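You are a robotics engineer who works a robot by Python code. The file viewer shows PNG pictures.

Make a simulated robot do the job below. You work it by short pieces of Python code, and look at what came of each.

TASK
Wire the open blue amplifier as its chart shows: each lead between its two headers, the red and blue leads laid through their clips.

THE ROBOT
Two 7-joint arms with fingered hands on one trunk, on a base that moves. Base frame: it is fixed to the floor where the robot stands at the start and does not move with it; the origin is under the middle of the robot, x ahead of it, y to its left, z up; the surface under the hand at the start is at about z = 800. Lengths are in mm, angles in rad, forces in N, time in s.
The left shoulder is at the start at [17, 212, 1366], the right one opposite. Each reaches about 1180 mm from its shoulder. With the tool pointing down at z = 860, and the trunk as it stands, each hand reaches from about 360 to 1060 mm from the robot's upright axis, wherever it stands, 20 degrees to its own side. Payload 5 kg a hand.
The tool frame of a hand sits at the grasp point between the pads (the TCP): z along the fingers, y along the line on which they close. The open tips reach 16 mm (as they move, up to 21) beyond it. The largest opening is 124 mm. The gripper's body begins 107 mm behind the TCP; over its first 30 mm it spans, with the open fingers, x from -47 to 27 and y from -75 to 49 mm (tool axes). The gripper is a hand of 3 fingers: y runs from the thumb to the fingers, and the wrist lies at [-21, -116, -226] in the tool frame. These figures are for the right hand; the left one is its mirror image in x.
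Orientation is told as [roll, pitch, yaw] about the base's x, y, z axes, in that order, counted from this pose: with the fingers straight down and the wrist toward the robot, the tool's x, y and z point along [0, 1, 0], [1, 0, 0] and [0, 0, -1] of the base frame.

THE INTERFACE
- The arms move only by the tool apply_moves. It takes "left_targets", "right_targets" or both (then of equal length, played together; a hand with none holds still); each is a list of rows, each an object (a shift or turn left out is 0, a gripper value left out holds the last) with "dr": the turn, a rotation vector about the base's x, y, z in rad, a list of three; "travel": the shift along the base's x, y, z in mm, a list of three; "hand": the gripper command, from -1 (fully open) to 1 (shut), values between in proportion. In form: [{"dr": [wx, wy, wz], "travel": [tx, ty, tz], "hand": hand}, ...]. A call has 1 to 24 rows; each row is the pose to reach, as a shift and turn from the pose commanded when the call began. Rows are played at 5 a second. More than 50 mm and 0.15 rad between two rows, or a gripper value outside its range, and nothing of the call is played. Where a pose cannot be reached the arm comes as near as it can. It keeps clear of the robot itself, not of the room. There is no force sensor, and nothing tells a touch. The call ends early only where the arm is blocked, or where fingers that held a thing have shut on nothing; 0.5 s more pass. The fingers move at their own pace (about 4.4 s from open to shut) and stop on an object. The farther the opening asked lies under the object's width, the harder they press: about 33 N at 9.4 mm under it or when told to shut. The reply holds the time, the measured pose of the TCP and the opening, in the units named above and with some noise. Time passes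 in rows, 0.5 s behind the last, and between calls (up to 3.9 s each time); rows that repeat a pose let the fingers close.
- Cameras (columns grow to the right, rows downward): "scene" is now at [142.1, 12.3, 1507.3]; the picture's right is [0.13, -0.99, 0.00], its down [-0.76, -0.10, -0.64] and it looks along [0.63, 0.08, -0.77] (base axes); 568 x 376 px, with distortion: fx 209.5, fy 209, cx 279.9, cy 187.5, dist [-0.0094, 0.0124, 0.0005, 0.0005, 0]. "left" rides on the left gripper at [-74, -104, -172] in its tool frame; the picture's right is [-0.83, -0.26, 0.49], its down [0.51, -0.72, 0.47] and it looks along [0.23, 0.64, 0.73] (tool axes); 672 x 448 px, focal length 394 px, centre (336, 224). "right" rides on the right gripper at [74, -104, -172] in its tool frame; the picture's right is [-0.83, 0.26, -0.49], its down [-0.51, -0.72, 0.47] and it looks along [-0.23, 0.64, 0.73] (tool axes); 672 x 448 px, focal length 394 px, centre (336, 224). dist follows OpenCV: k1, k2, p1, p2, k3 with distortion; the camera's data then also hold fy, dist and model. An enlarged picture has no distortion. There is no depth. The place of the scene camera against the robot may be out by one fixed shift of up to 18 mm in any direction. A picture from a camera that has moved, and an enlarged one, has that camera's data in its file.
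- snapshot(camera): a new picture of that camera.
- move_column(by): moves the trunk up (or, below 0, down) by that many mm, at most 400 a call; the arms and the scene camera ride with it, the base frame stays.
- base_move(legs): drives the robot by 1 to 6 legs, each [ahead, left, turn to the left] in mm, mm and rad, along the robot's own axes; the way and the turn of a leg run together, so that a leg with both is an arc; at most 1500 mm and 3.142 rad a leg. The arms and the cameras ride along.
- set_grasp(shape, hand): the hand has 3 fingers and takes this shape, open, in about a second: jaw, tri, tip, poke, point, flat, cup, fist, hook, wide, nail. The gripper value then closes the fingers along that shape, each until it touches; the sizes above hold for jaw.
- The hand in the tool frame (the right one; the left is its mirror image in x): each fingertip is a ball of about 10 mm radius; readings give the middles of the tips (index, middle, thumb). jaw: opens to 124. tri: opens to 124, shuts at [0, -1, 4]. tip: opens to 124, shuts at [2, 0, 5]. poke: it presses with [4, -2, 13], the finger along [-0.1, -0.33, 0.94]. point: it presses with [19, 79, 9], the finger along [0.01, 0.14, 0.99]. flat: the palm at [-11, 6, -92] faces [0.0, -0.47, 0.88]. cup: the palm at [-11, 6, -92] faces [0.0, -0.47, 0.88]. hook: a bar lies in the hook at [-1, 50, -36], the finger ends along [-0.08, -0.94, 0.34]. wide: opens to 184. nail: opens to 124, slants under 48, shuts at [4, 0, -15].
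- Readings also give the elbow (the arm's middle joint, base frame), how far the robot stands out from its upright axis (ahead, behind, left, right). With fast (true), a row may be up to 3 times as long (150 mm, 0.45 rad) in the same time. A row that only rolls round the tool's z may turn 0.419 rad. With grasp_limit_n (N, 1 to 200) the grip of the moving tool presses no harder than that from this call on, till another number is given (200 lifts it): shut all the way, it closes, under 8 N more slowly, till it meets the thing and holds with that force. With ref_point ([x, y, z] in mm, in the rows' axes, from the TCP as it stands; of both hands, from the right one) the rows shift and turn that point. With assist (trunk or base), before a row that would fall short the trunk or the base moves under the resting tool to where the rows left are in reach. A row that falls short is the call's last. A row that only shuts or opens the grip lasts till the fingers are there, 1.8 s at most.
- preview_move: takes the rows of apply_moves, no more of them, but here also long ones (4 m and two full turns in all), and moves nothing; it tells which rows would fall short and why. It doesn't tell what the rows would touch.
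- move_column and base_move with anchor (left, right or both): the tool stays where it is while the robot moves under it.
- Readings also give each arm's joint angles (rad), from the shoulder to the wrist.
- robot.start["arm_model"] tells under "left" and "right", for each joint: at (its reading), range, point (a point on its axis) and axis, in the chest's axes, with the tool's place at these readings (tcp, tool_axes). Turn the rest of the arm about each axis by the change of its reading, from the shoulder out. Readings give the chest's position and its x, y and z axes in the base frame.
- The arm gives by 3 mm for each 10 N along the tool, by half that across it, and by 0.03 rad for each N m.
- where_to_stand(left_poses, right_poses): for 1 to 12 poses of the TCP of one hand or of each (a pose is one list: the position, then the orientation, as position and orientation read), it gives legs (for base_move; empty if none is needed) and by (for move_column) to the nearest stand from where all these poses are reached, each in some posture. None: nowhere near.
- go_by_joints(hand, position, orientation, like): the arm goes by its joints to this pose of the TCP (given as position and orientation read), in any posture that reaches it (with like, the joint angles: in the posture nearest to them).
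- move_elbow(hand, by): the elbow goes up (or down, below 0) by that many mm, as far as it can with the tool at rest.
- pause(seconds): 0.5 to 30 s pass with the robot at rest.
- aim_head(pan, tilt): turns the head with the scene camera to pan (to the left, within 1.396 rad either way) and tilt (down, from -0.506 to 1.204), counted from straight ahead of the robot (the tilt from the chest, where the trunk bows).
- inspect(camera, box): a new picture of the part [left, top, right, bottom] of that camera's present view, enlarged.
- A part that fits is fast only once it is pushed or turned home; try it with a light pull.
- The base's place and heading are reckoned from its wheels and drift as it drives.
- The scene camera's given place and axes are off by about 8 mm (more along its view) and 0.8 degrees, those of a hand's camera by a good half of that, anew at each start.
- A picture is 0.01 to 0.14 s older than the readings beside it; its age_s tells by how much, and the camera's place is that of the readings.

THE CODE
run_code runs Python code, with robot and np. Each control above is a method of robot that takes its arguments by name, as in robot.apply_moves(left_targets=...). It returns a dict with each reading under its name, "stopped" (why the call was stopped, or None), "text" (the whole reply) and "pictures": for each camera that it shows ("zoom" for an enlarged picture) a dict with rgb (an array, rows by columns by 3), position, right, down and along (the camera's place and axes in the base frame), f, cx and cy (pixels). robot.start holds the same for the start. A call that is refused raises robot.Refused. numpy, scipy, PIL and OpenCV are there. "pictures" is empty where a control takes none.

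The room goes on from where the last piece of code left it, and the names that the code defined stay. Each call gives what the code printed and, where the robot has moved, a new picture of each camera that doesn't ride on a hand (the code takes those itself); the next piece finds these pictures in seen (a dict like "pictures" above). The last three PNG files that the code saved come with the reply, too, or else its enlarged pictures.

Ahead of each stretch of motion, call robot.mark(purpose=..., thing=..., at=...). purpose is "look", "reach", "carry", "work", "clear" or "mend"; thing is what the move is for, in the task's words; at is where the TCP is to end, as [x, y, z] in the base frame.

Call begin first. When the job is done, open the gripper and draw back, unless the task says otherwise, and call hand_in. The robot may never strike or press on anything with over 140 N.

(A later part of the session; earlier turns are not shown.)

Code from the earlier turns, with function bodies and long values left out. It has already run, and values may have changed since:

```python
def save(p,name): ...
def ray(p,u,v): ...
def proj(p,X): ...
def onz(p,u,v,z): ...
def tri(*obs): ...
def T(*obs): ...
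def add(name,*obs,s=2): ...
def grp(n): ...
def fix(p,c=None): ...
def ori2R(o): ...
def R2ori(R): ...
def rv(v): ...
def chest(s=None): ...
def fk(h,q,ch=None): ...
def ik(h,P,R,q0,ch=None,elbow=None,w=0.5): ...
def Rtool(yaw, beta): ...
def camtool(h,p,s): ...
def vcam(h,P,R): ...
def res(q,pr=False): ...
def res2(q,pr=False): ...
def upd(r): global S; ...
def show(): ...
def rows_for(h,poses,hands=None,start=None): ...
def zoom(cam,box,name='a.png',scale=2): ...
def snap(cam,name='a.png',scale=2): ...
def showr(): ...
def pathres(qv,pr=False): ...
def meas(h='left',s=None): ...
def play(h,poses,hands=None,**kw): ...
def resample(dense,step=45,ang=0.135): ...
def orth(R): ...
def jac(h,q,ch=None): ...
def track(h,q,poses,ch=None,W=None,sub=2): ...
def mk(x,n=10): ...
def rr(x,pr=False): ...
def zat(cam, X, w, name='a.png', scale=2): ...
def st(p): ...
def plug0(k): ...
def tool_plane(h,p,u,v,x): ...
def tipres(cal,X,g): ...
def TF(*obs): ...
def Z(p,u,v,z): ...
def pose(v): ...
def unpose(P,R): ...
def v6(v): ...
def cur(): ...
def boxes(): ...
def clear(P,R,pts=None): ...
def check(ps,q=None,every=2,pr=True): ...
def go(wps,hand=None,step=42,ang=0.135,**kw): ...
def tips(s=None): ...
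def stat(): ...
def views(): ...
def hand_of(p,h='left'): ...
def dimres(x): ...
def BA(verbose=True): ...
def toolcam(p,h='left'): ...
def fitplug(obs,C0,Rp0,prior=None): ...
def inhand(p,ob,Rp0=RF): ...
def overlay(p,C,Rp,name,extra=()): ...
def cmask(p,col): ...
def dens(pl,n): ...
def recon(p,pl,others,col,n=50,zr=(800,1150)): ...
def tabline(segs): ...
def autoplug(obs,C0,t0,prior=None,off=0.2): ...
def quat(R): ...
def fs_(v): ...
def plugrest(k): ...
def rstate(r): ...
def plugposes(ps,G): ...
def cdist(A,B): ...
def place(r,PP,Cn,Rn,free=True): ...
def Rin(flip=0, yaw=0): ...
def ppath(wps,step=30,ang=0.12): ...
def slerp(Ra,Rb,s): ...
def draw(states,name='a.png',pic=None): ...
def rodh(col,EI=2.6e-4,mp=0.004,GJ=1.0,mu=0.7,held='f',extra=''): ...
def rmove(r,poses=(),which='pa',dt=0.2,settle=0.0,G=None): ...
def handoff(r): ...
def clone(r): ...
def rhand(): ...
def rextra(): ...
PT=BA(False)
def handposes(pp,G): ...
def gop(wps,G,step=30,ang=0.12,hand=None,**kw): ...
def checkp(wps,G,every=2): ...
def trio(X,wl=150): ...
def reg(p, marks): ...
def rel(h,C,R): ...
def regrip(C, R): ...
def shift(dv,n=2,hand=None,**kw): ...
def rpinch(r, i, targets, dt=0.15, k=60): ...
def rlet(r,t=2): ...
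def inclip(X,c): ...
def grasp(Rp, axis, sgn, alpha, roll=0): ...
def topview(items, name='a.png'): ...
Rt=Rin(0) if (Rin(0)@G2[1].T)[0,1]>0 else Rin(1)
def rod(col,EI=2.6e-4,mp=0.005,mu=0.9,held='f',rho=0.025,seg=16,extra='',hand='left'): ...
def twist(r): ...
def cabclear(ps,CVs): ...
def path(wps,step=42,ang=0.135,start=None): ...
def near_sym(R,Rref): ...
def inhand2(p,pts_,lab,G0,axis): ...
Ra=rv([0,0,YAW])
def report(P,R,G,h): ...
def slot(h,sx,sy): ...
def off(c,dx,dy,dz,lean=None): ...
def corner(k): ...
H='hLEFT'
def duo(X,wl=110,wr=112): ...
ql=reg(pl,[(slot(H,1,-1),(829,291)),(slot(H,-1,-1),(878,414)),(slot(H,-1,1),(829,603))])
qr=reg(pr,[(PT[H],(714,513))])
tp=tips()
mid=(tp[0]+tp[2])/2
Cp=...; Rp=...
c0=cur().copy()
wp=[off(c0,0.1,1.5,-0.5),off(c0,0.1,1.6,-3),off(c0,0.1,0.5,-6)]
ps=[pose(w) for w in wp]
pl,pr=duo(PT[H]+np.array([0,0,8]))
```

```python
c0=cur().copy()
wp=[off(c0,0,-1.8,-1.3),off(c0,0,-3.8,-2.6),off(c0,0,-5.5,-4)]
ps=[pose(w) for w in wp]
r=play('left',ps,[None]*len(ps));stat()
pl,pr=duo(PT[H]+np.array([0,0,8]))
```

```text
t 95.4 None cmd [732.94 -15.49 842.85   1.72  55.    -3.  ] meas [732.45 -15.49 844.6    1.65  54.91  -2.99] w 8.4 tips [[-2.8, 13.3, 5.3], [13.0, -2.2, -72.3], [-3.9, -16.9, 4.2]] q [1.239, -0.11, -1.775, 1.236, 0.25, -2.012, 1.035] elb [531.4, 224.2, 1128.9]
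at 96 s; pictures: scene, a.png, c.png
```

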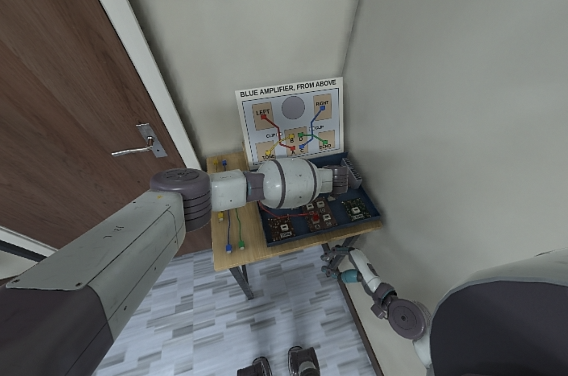

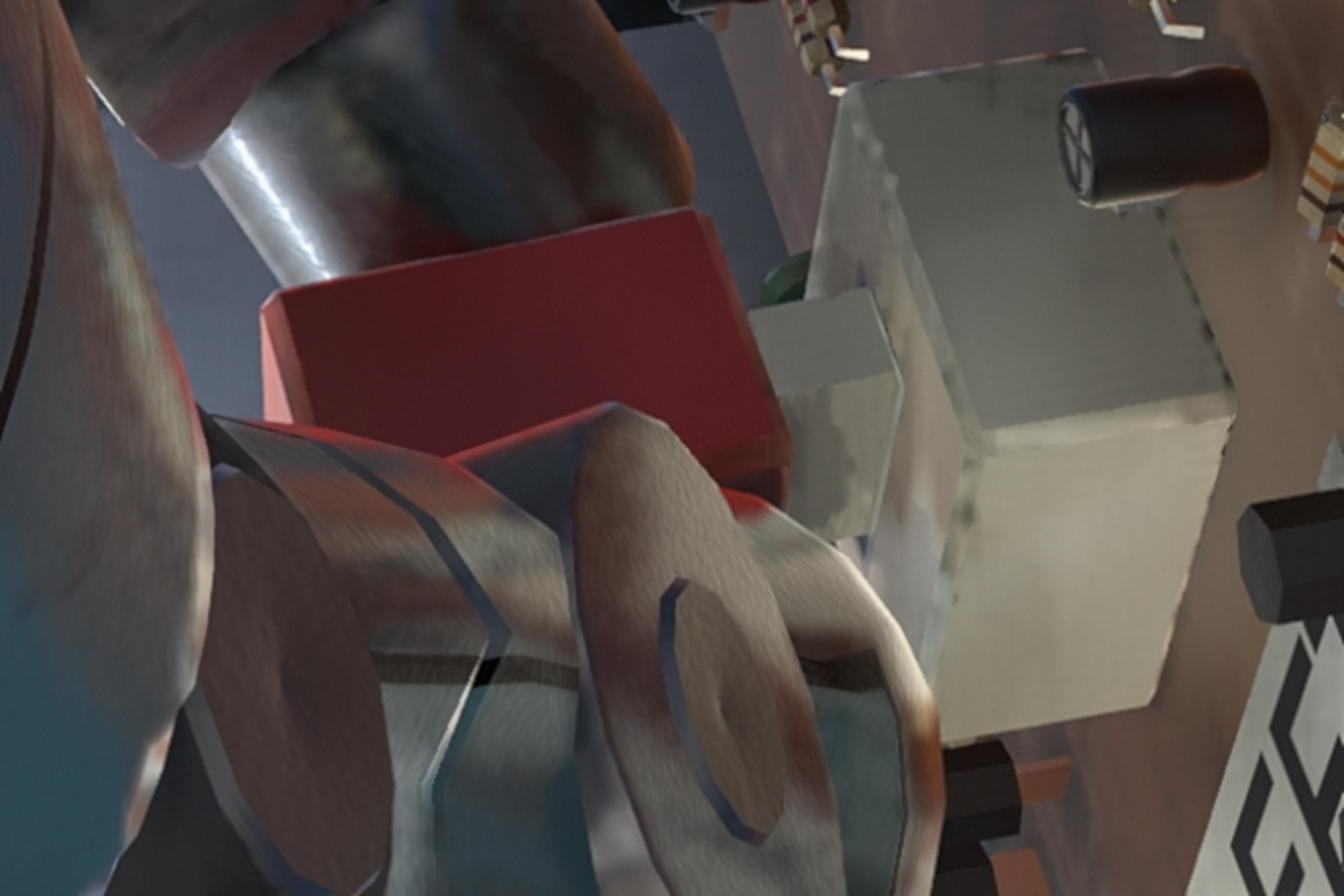

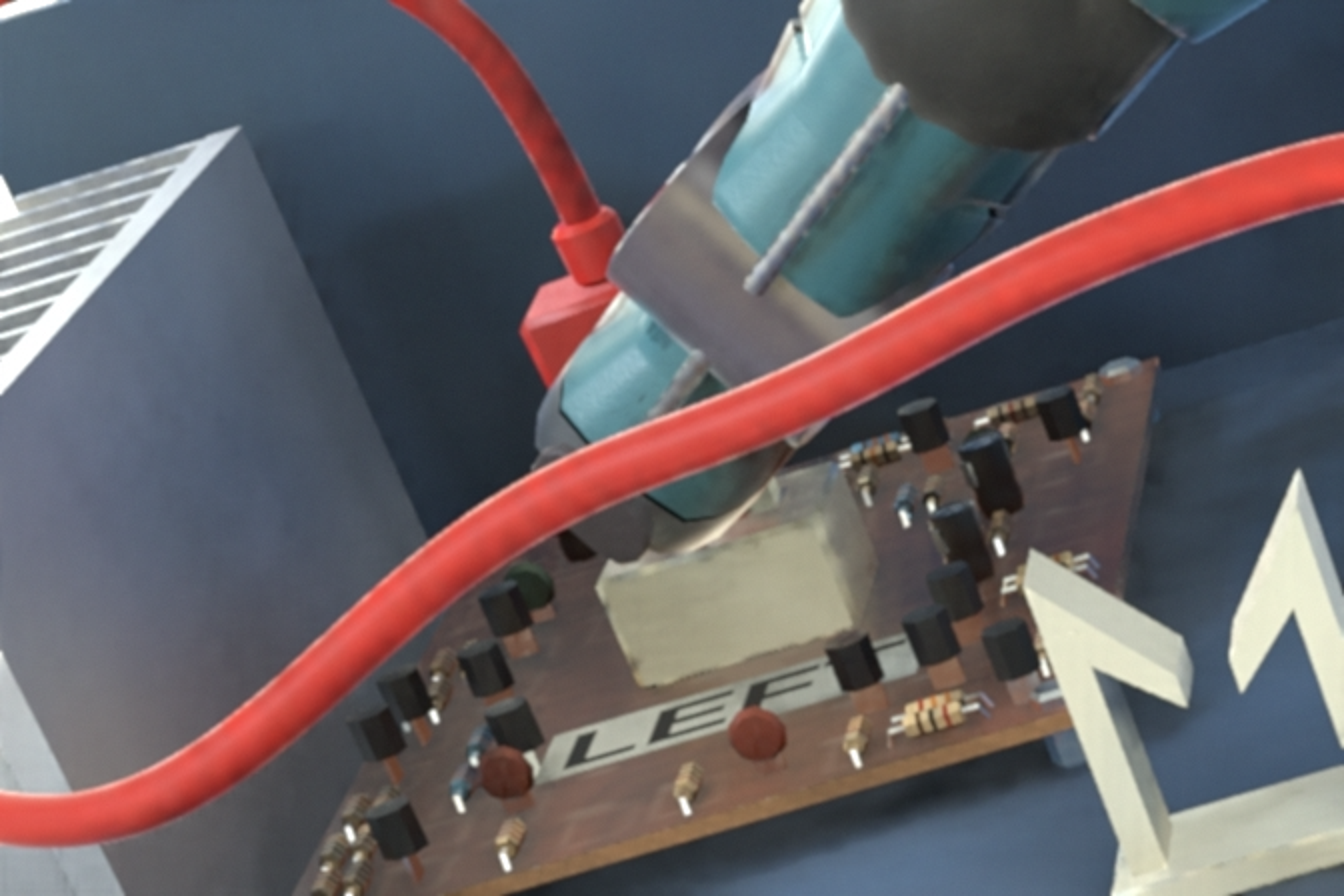

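```python
def hc(h,sx,sy,z=0): return PT[h]+Ra@np.array([9.7*sx,11.7*sy,z-.3])
ql=reg(pl,[(slot(H,1,-1),(860,262)),(slot(H,-1,-1),(905,385)),(slot(H,-1,1),(866,570)),(hc(H,1,-1),(850,88)),(hc(H,-1,-1),(978,445))])
qr=reg(pr,[(PT[H],(716,516))])
tp=tips();mid=(tp[0]+tp[2])/2
Cp,Rp=fitplug([(ql,{'+-+':(702,210),'+--':(783,447),'--+':(268,297),'r-+':(735,314)}),(qr,{'-+-':(524,330),'-++':(541,286),'boot':(584,222)})],PT[H]+[0,0,22],Rt,lambda C,R:[((mid-C)@R)[2]/1.5])
rel(H,Cp,Rp);print('tips in plug',(tp[[0,2]]-Cp)@Rp)
print(r['text'])
overlay(ql,Cp,Rp,'a.png');overlay(qr,Cp,Rp,'b.png')
```

```text
left reg [-0.44 -0.65 -0.06  0.58  0.5  -0.91] res [ 2.79  0.47  1.69 -0.06  1.65 -0.   -3.27 -1.07 -2.76  0.53]
right reg [-0.24  0.26  0.01 -0.45 -0.41 -0.22] res [-0.08  0.08]
fit rms mm 0.2 max 0.47
tongue tip from slot [-0.5  -1.76 -2.  ] centre [-1.17 -0.58 15.95] turn xyz [-3.78 -2.09  1.23]
tips in plug [[  3.08  -1.8   14.26]
 [  3.14  -1.31 -15.98]]
t: 95.4
left_position: [732.3, -18.6, 848.0]
left_orientation: [0.959, -0.03, -0.014]
left_width: 8.4
left_shape: tip
left_fingertips: [[-2.8, 13.3, 5.3], [13.0, -2.2, -72.3], [-3.9, -16.9, 4.2]]
left_joint angles: [1.239, -0.11, -1.775, 1.236, 0.25, -2.012, 1.035]
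left_elbow: [531.4, 224.2, 1128.9]
right_position: [413.1, -120.3, 805.5]
right_orientation: [0.858, -0.178, -0.384]
right_width: 13.3
right_shape: jaw
right_fingertips: [[7.9, 15.7, 3.8], [-15.2, 16.4, 3.8], [0.0, -16.9, 4.0]]
right_joint angles: [-0.709, 0.365, 0.103, 2.208, 1.117, -0.25, 0.089]
right_elbow: [-200.4, -287.3, 1057.1]
left joints allow a turn about the tool's z of: [2.443, 0.0]
trunk travel left (down, up): [-549.0, 14.0]
robot x, y, heading: [106.0, 97.2, 0.003]
stands out: [676.0, 392.0, 284.0, 475.0]
chest position: [101.8, 98.7, 1370.0]
chest axes: [[0.9842, 0.0033, -0.177], [-0.0034, 1.0, 0.0], [0.177, 0.0006, 0.9842]]
head pan, tilt: [-0.25, 0.922]
at 96 s; pictures: a.png, b.png
```

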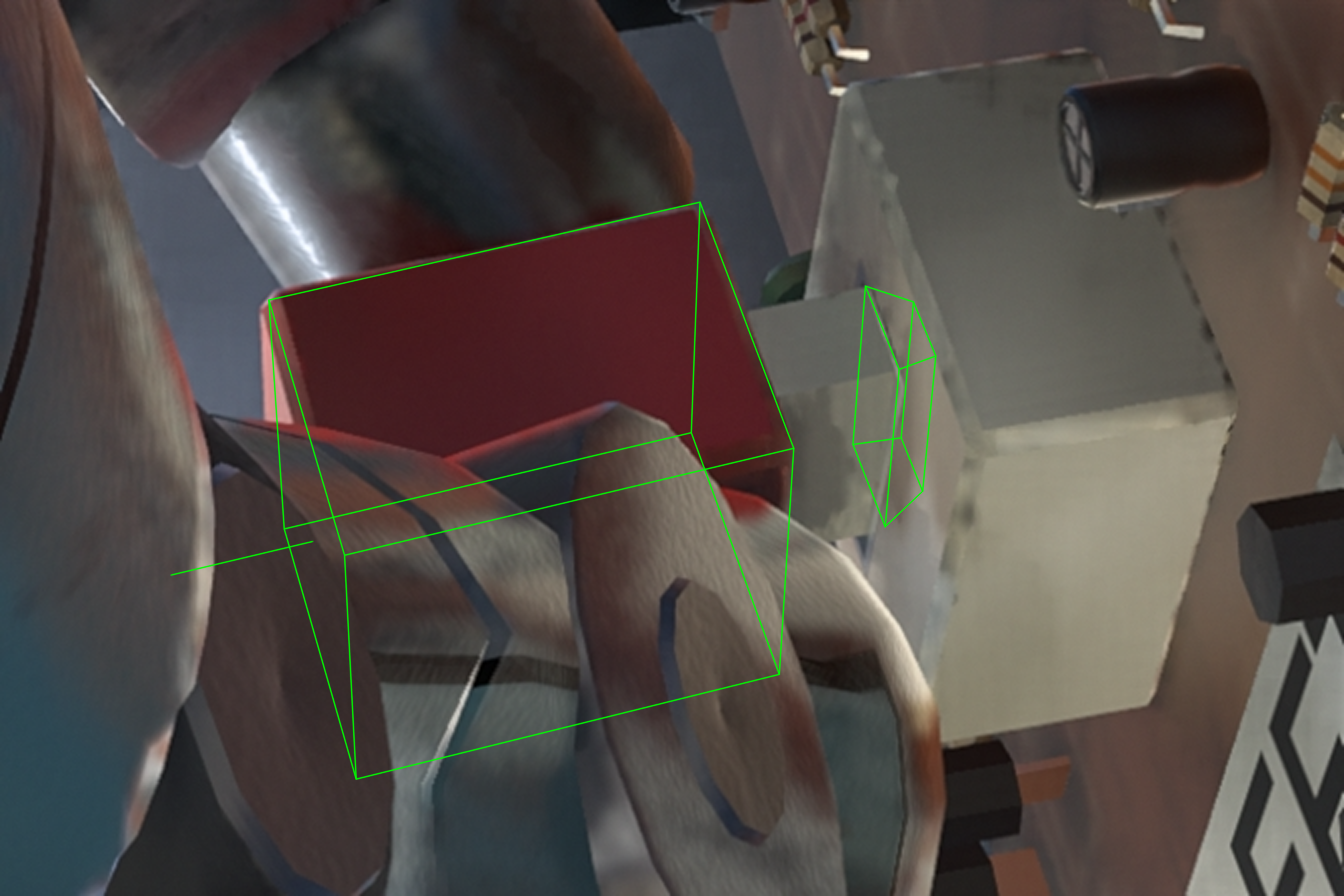

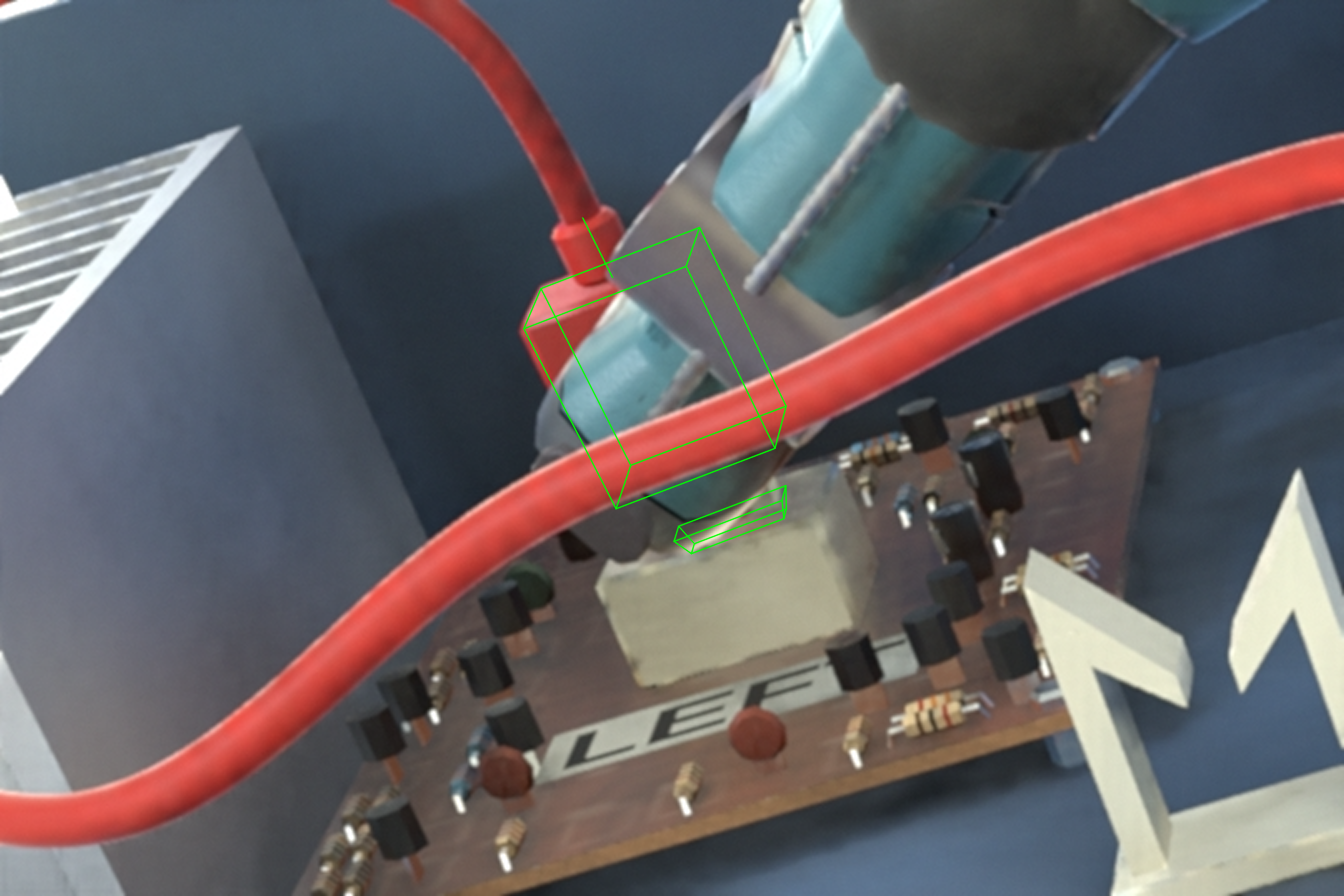

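```python
c0=cur().copy()
wp=[off(c0,0.3,1.0,0),off(c0,0.5,1.8,-0.3)]
ps=[pose(w) for w in wp]
r=play('left',ps,[1]*len(ps),grasp_limit_n=200);stat()
pl,pr=duo(PT[H]+np.array([0,0,8]))
r=robot.snapshot(camera='left');print({k:v for k,v in r.items() if k not in('pictures',)})
```

```text
t 96.4 None cmd [733.39 -13.68 842.55   1.72  55.    -3.  ] meas [732.95 -15.   844.2    1.58  54.85  -2.99] w 7.2 tips [[-3.0, 12.0, 4.9], [13.6, -1.9, -70.6], [-3.2, -14.9, 4.0]] q [1.239, -0.108, -1.775, 1.236, 0.25, -2.009, 1.033] elb [529.9, 225.2, 1130.7]
{'stopped': None, 'text': 'taken', 'taken': ''}
at 96 s; pictures: scene, a.png, c.png
```

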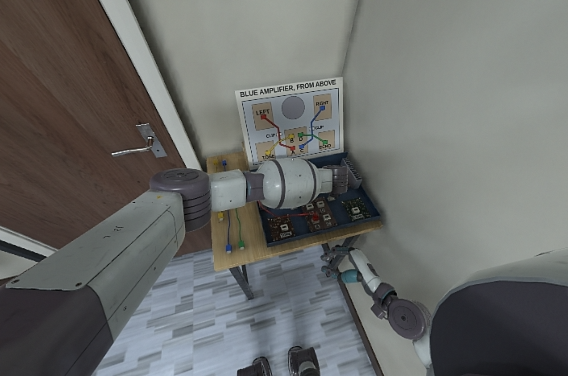

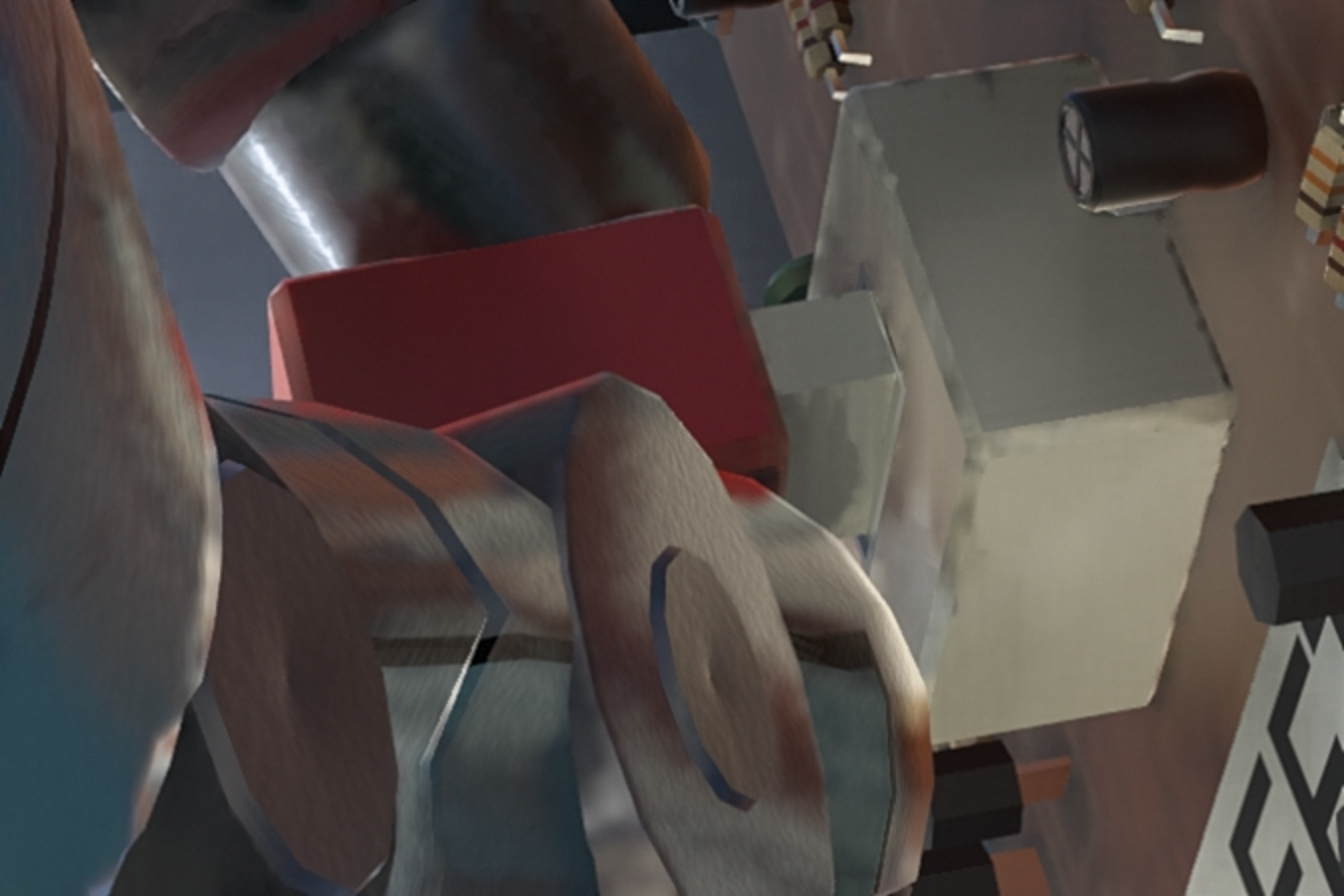

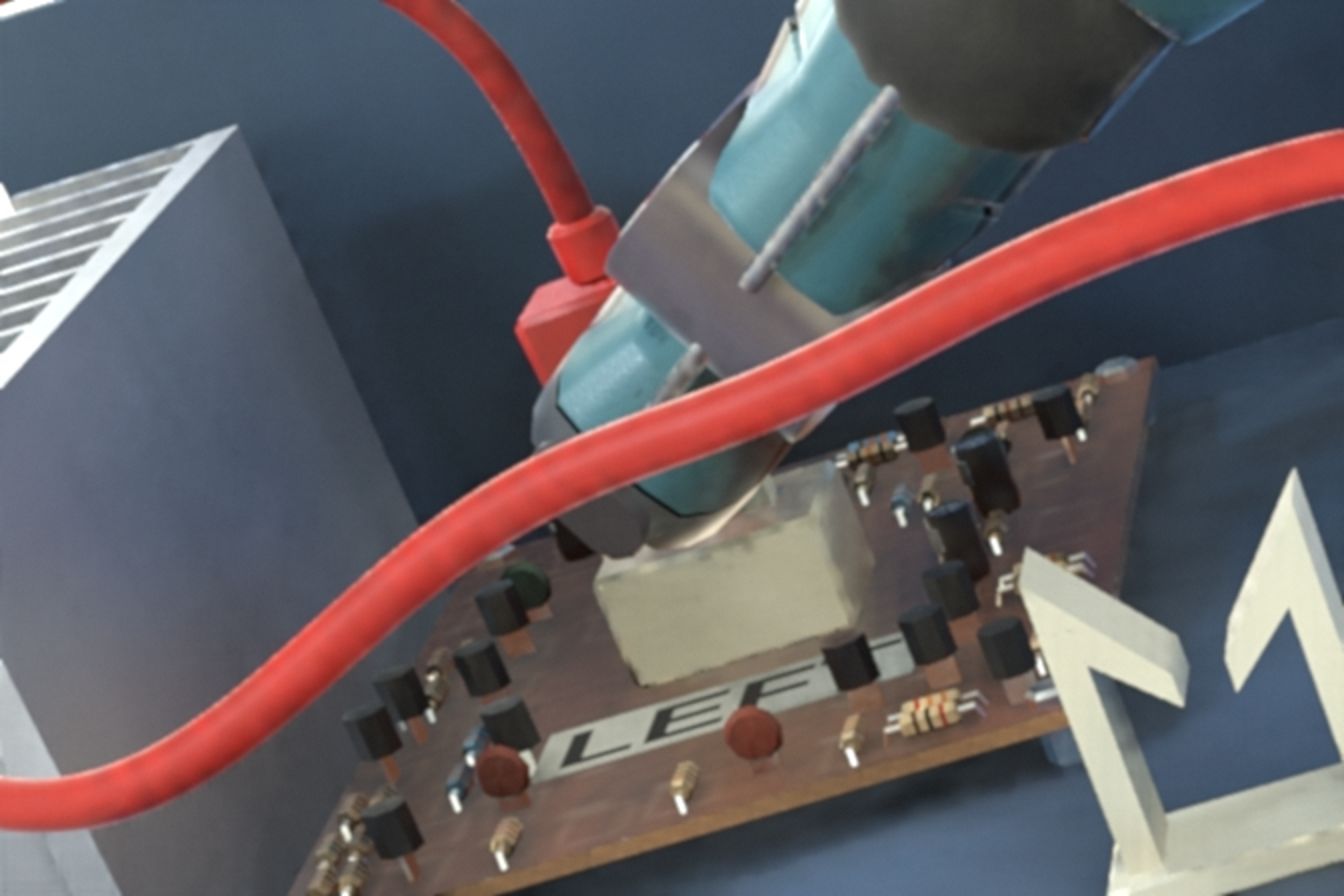

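```python
c0=cur().copy()
wp=[off(c0,0.2,0.7,-1.5),off(c0,0.2,0.7,-3.5)]
ps=[pose(w) for w in wp]
r=play('left',ps,[None]*len(ps));stat()
pl,pr=duo(PT[H]+np.array([0,0,8]))
```

```text
t 97.2 None cmd [733.57 -12.97 839.05   1.72  55.    -3.  ] meas [732.85 -15.1  844.19   1.77  54.79  -3.08] w 7.1 tips [[-3.1, 12.5, 5.2], [13.6, -1.9, -70.6], [-3.4, -15.1, 3.0]] q [1.215, -0.105, -1.747, 1.23, 0.206, -2.011, 1.011] elb [528.4, 224.1, 1117.4]
at 97 s; pictures: scene, a.png, c.png
```

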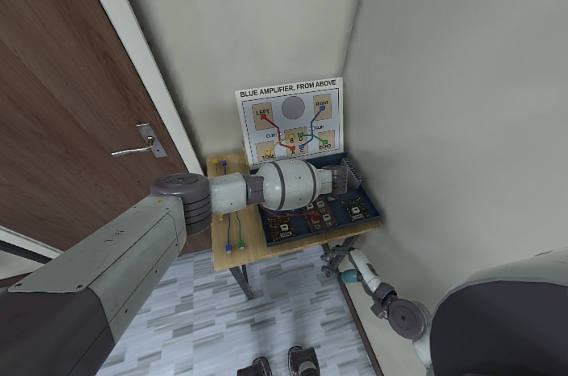

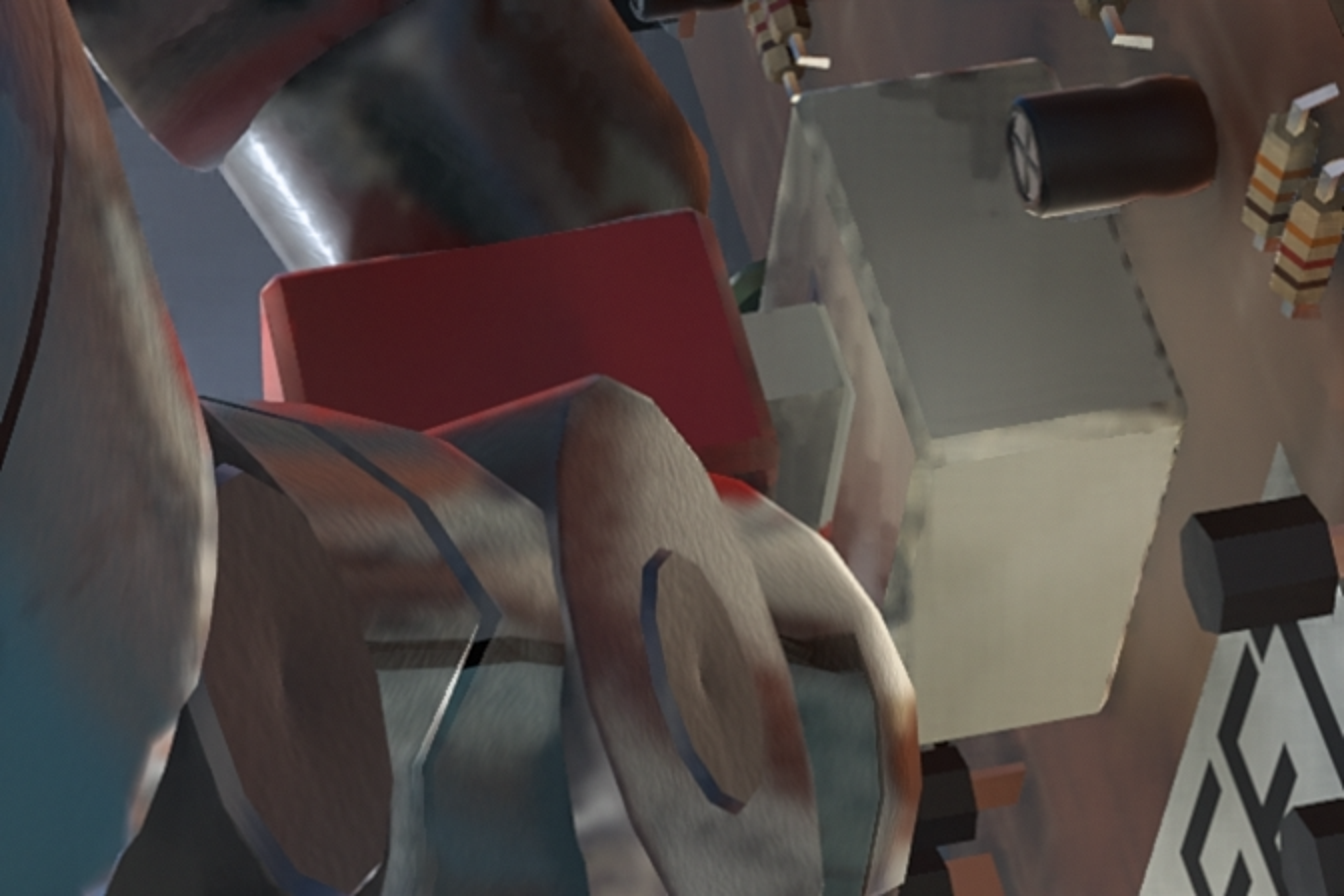

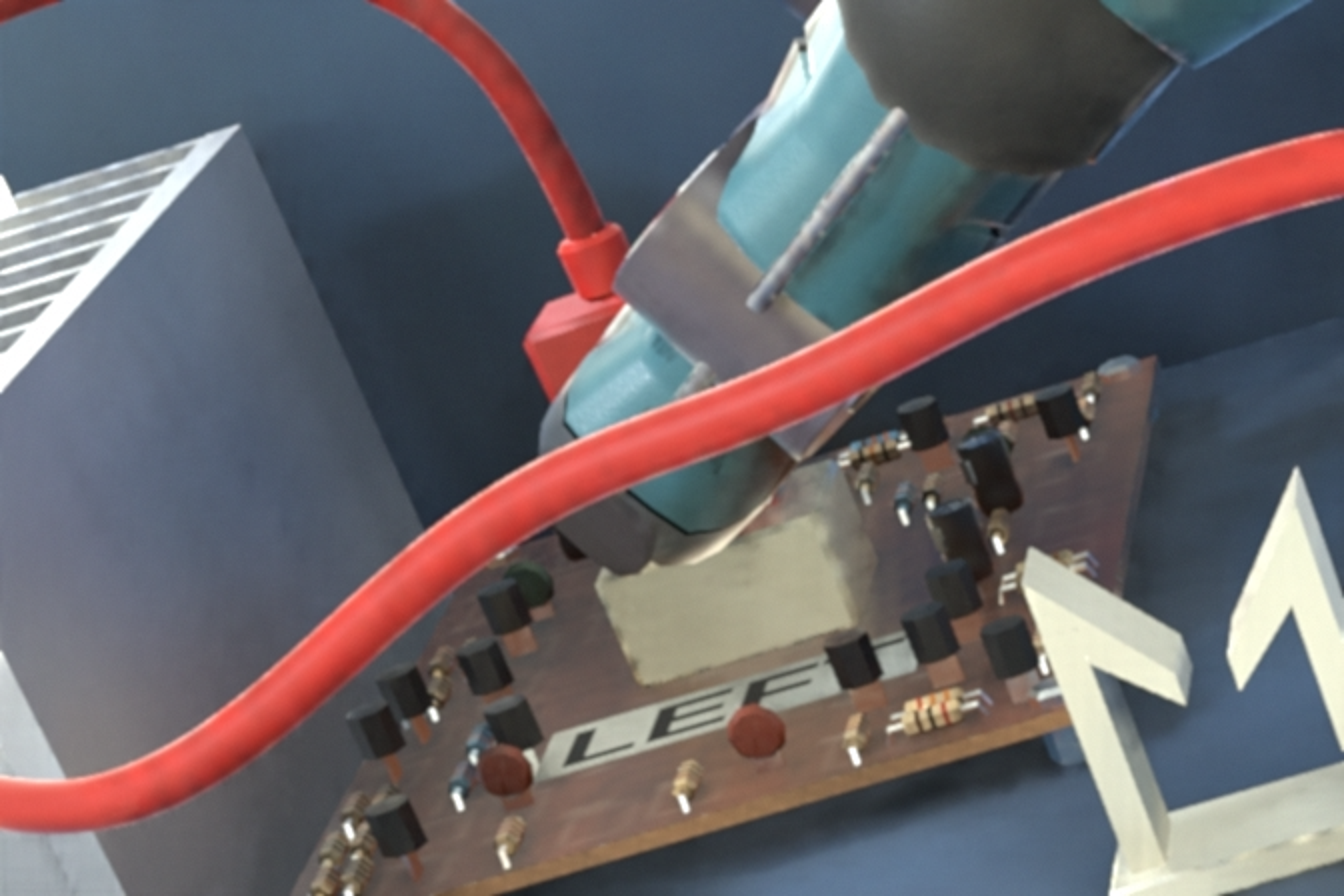

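```python
c0=cur().copy()
wp=[off(c0,0,0.3,-2.3),off(c0,0,0.6,-4.6),off(c0,0,0.8,-7)]
ps=[pose(w) for w in wp]
r=play('left',ps,[None]*len(ps));stat()
pl,pr=duo(PT[H]+np.array([0,0,8]))
```

```text
t 98.2 None cmd [733.54 -12.17 832.05   1.72  55.    -3.  ] meas [732.35 -15.89 838.8    1.81  54.9   -3.19] w 7.1 tips [[-3.1, 12.5, 5.2], [13.6, -1.9, -70.6], [-1.6, -15.5, 2.7]] q [1.152, -0.101, -1.669, 1.22, 0.091, -2.012, 0.948] elb [510.5, 227.1, 1100.7]
at 98 s; pictures: scene, a.png, c.png
```

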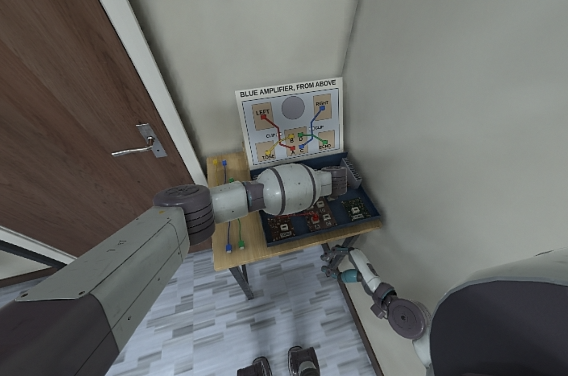

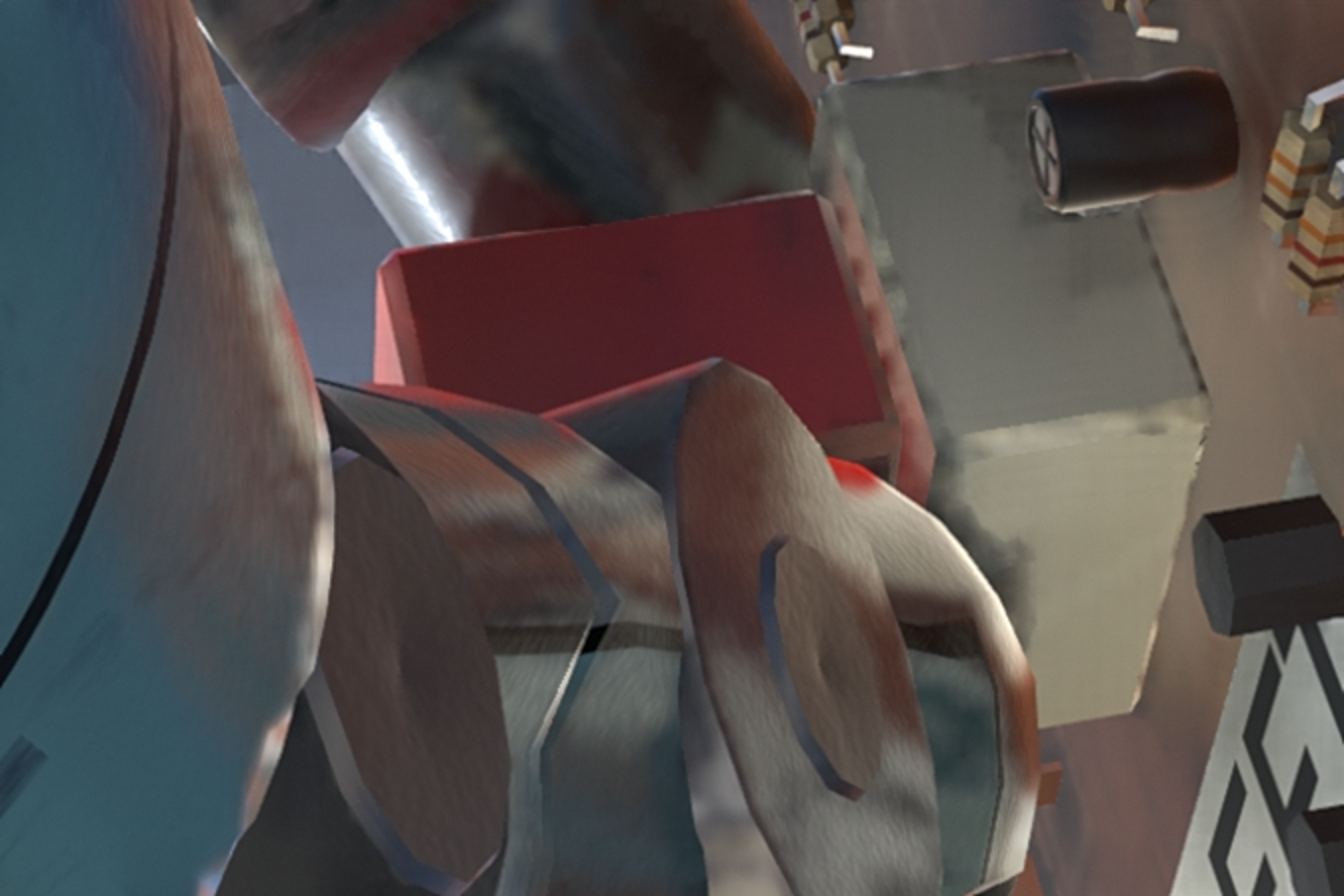

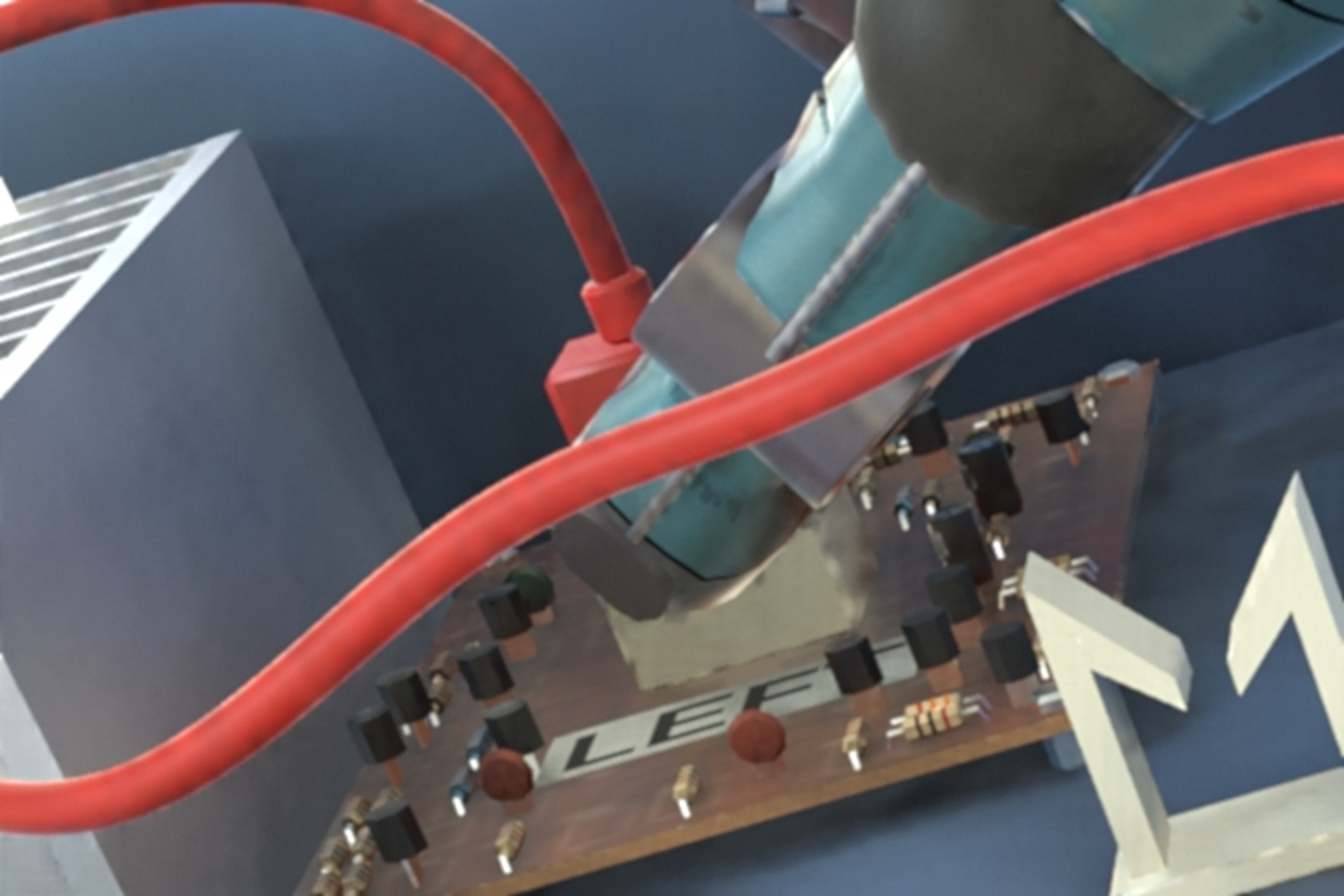

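```python
ql=reg(pl,[(hc(H,1,-1),(828,90)),(hc(H,-1,-1),(955,450)),(hc(H,-1,-1,-11.8),(1205,408)),(hc(H,1,-1,-11.8),(1074,54))])
qr=reg(pr,[(PT[H],(716,519))])
tp=tips();mid=(tp[0]+tp[2])/2
Cp,Rp=fitplug([(ql,{'+-+':(822,194),'+--':(893,432),'--+':(387,257)}),(qr,{'-+-':(548,384),'-++':(566,340),'boot':(613,283)})],PT[H]+[0,0,12],Rt,lambda C,R:list((Ra.T@(C+R@[14,0,0]-PT[H]))[:2]/0.5))
rel(H,Cp,Rp);print('tips in plug',(tp[[0,2]]-Cp)@Rp)
p=zat('left',PT[H]+Ra@[-3,-9,0],56,'a.png')
```

```text
left reg [-0.52 -0.83 -2.21  0.53  0.84  0.66] res [-0.8   0.1  -5.23  0.6   3.55 -0.39  2.59 -0.45]
right reg [ 0.6   0.54  0.29 -1.05  1.15  0.03] res [0.19 0.17]
fit rms mm 0.28 max 0.75
tongue tip from slot [ 0.08 -0.23 -8.05] centre [-0.3  -0.02  9.95] turn xyz [-0.7  -1.21  0.69]
tips in plug [[  2.72  -2.97  12.53]
 [  0.36  -2.61 -15.52]]
at 98 s; pictures: a.png
```

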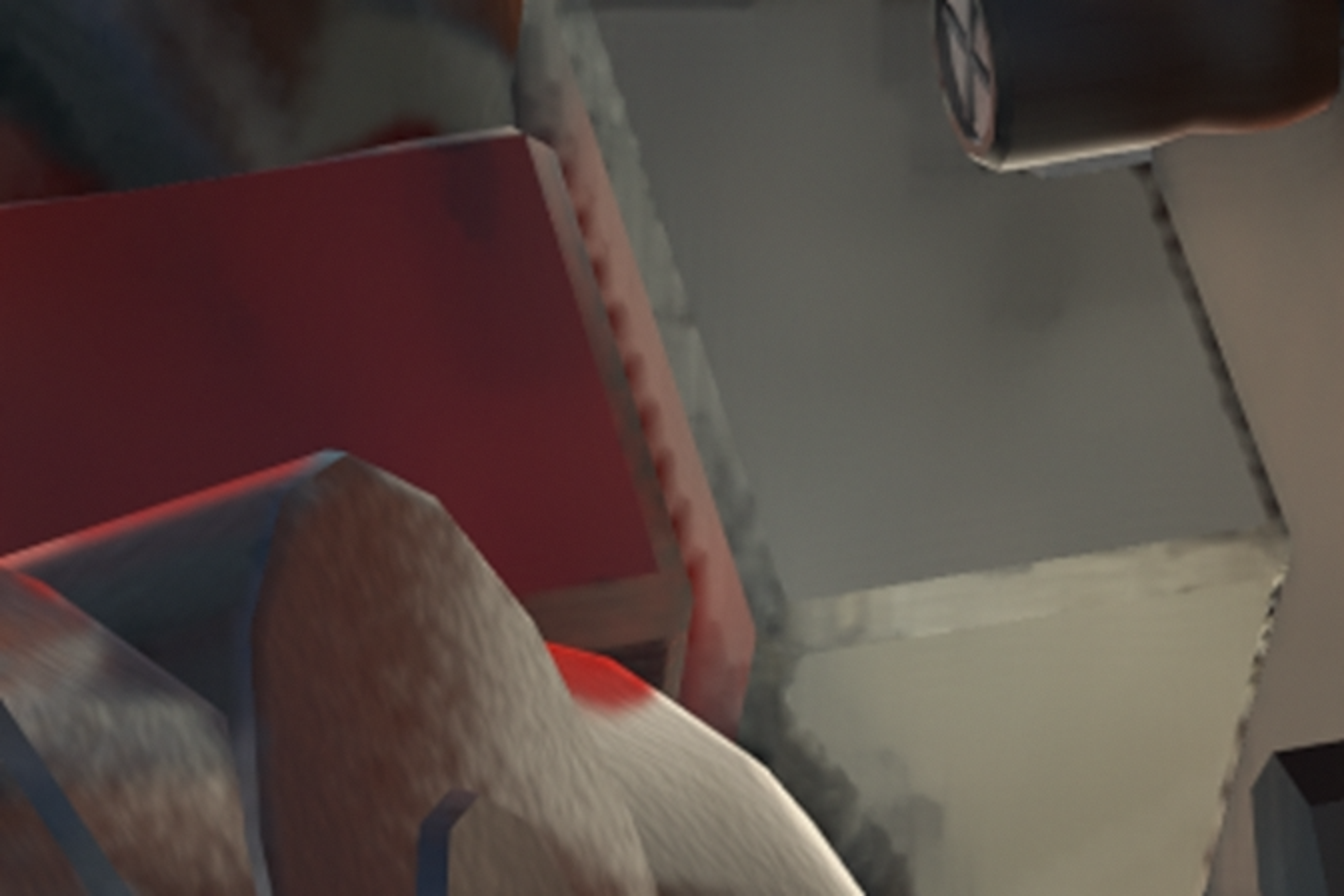

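```python
c0=cur().copy()
wp=[off(c0,0,0,-1.2),off(c0,-0.3,-1.5,3.5),off(c0,-0.5,-3.2,8)]
ps=[pose(w) for w in wp]
r=play('left',ps,[None]*len(ps));stat()
pl,pr=duo(PT[H]+np.array([0,0,8]))
```

```text
t 99.3 None cmd [733.14 -15.39 840.05   1.72  55.    -3.  ] meas [731.95 -14.39 840.9    1.48  54.97  -3.  ] w 6.5 tips [[-2.4, 11.3, 4.2], [13.6, -1.9, -70.6], [-4.5, -15.2, 4.1]] q [1.22, -0.106, -1.759, 1.229, 0.218, -2.009, 1.019] elb [526.6, 223.9, 1121.8]
at 99 s; pictures: scene, a.png, c.png
```

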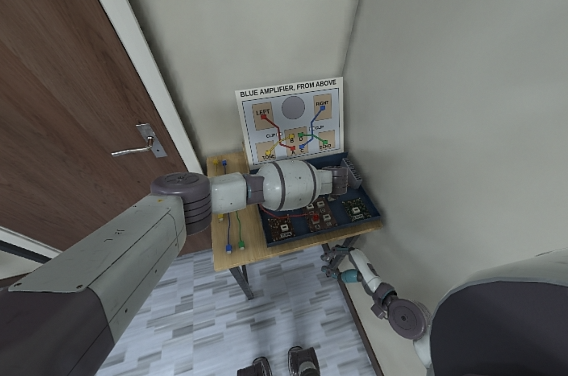

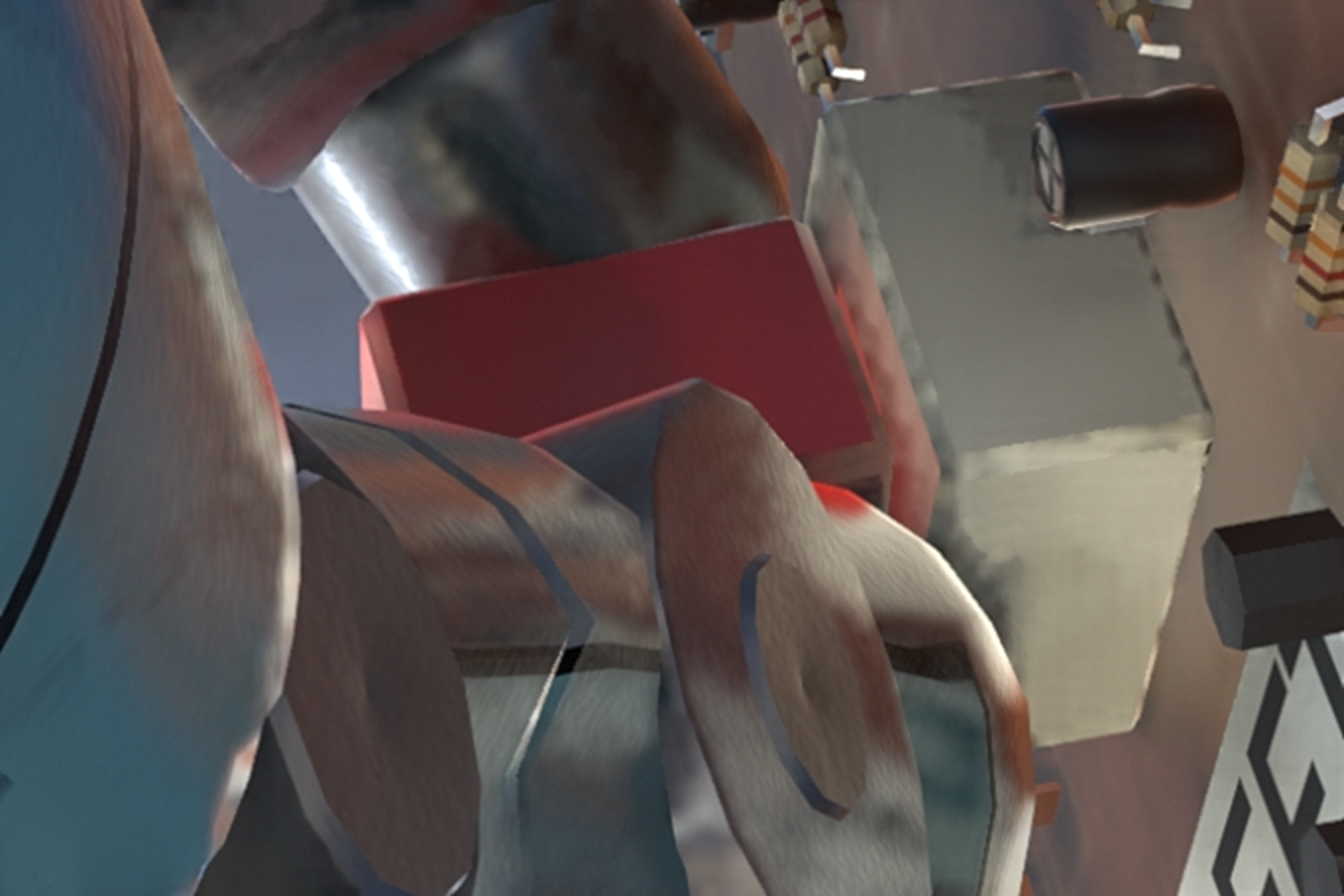

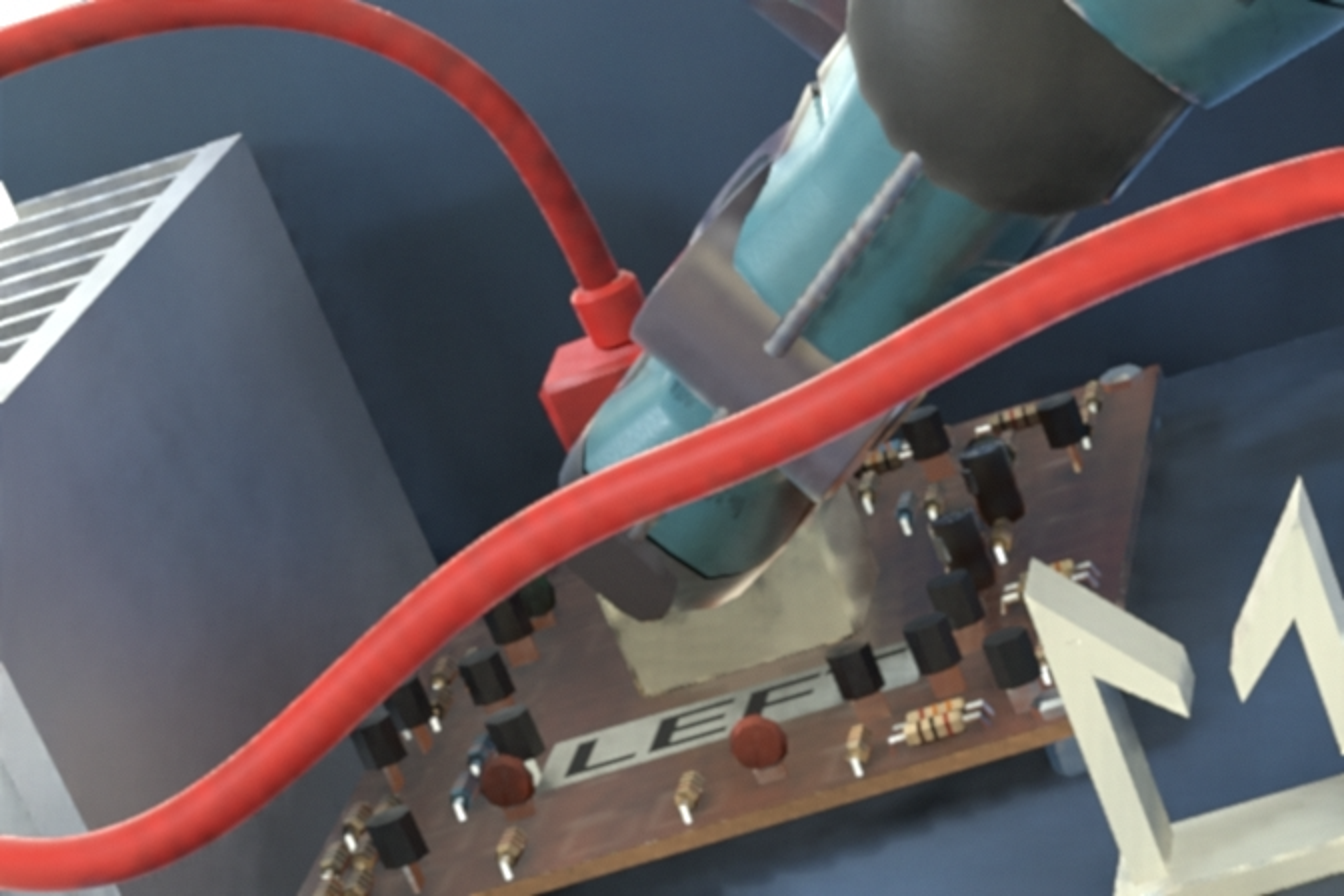

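```python
shift(Ra@[0,-1.0,1.5],1)
pl,pr=duo(PT[H]+np.array([0,0,8]))
```

```text
t 99.8 None cmd [733.17 -16.39 841.55   1.72  55.    -3.  ] meas [732.34 -15.59 841.6    1.56  54.91  -2.89] w 6.4 tips [[-2.4, 11.3, 4.2], [13.6, -1.9, -70.6], [-4.5, -15.2, 4.1]] q [1.22, -0.108, -1.758, 1.229, 0.22, -2.009, 1.019] elb [524.7, 226.8, 1121.7]
at 100 s; pictures: scene, a.png, c.png
```

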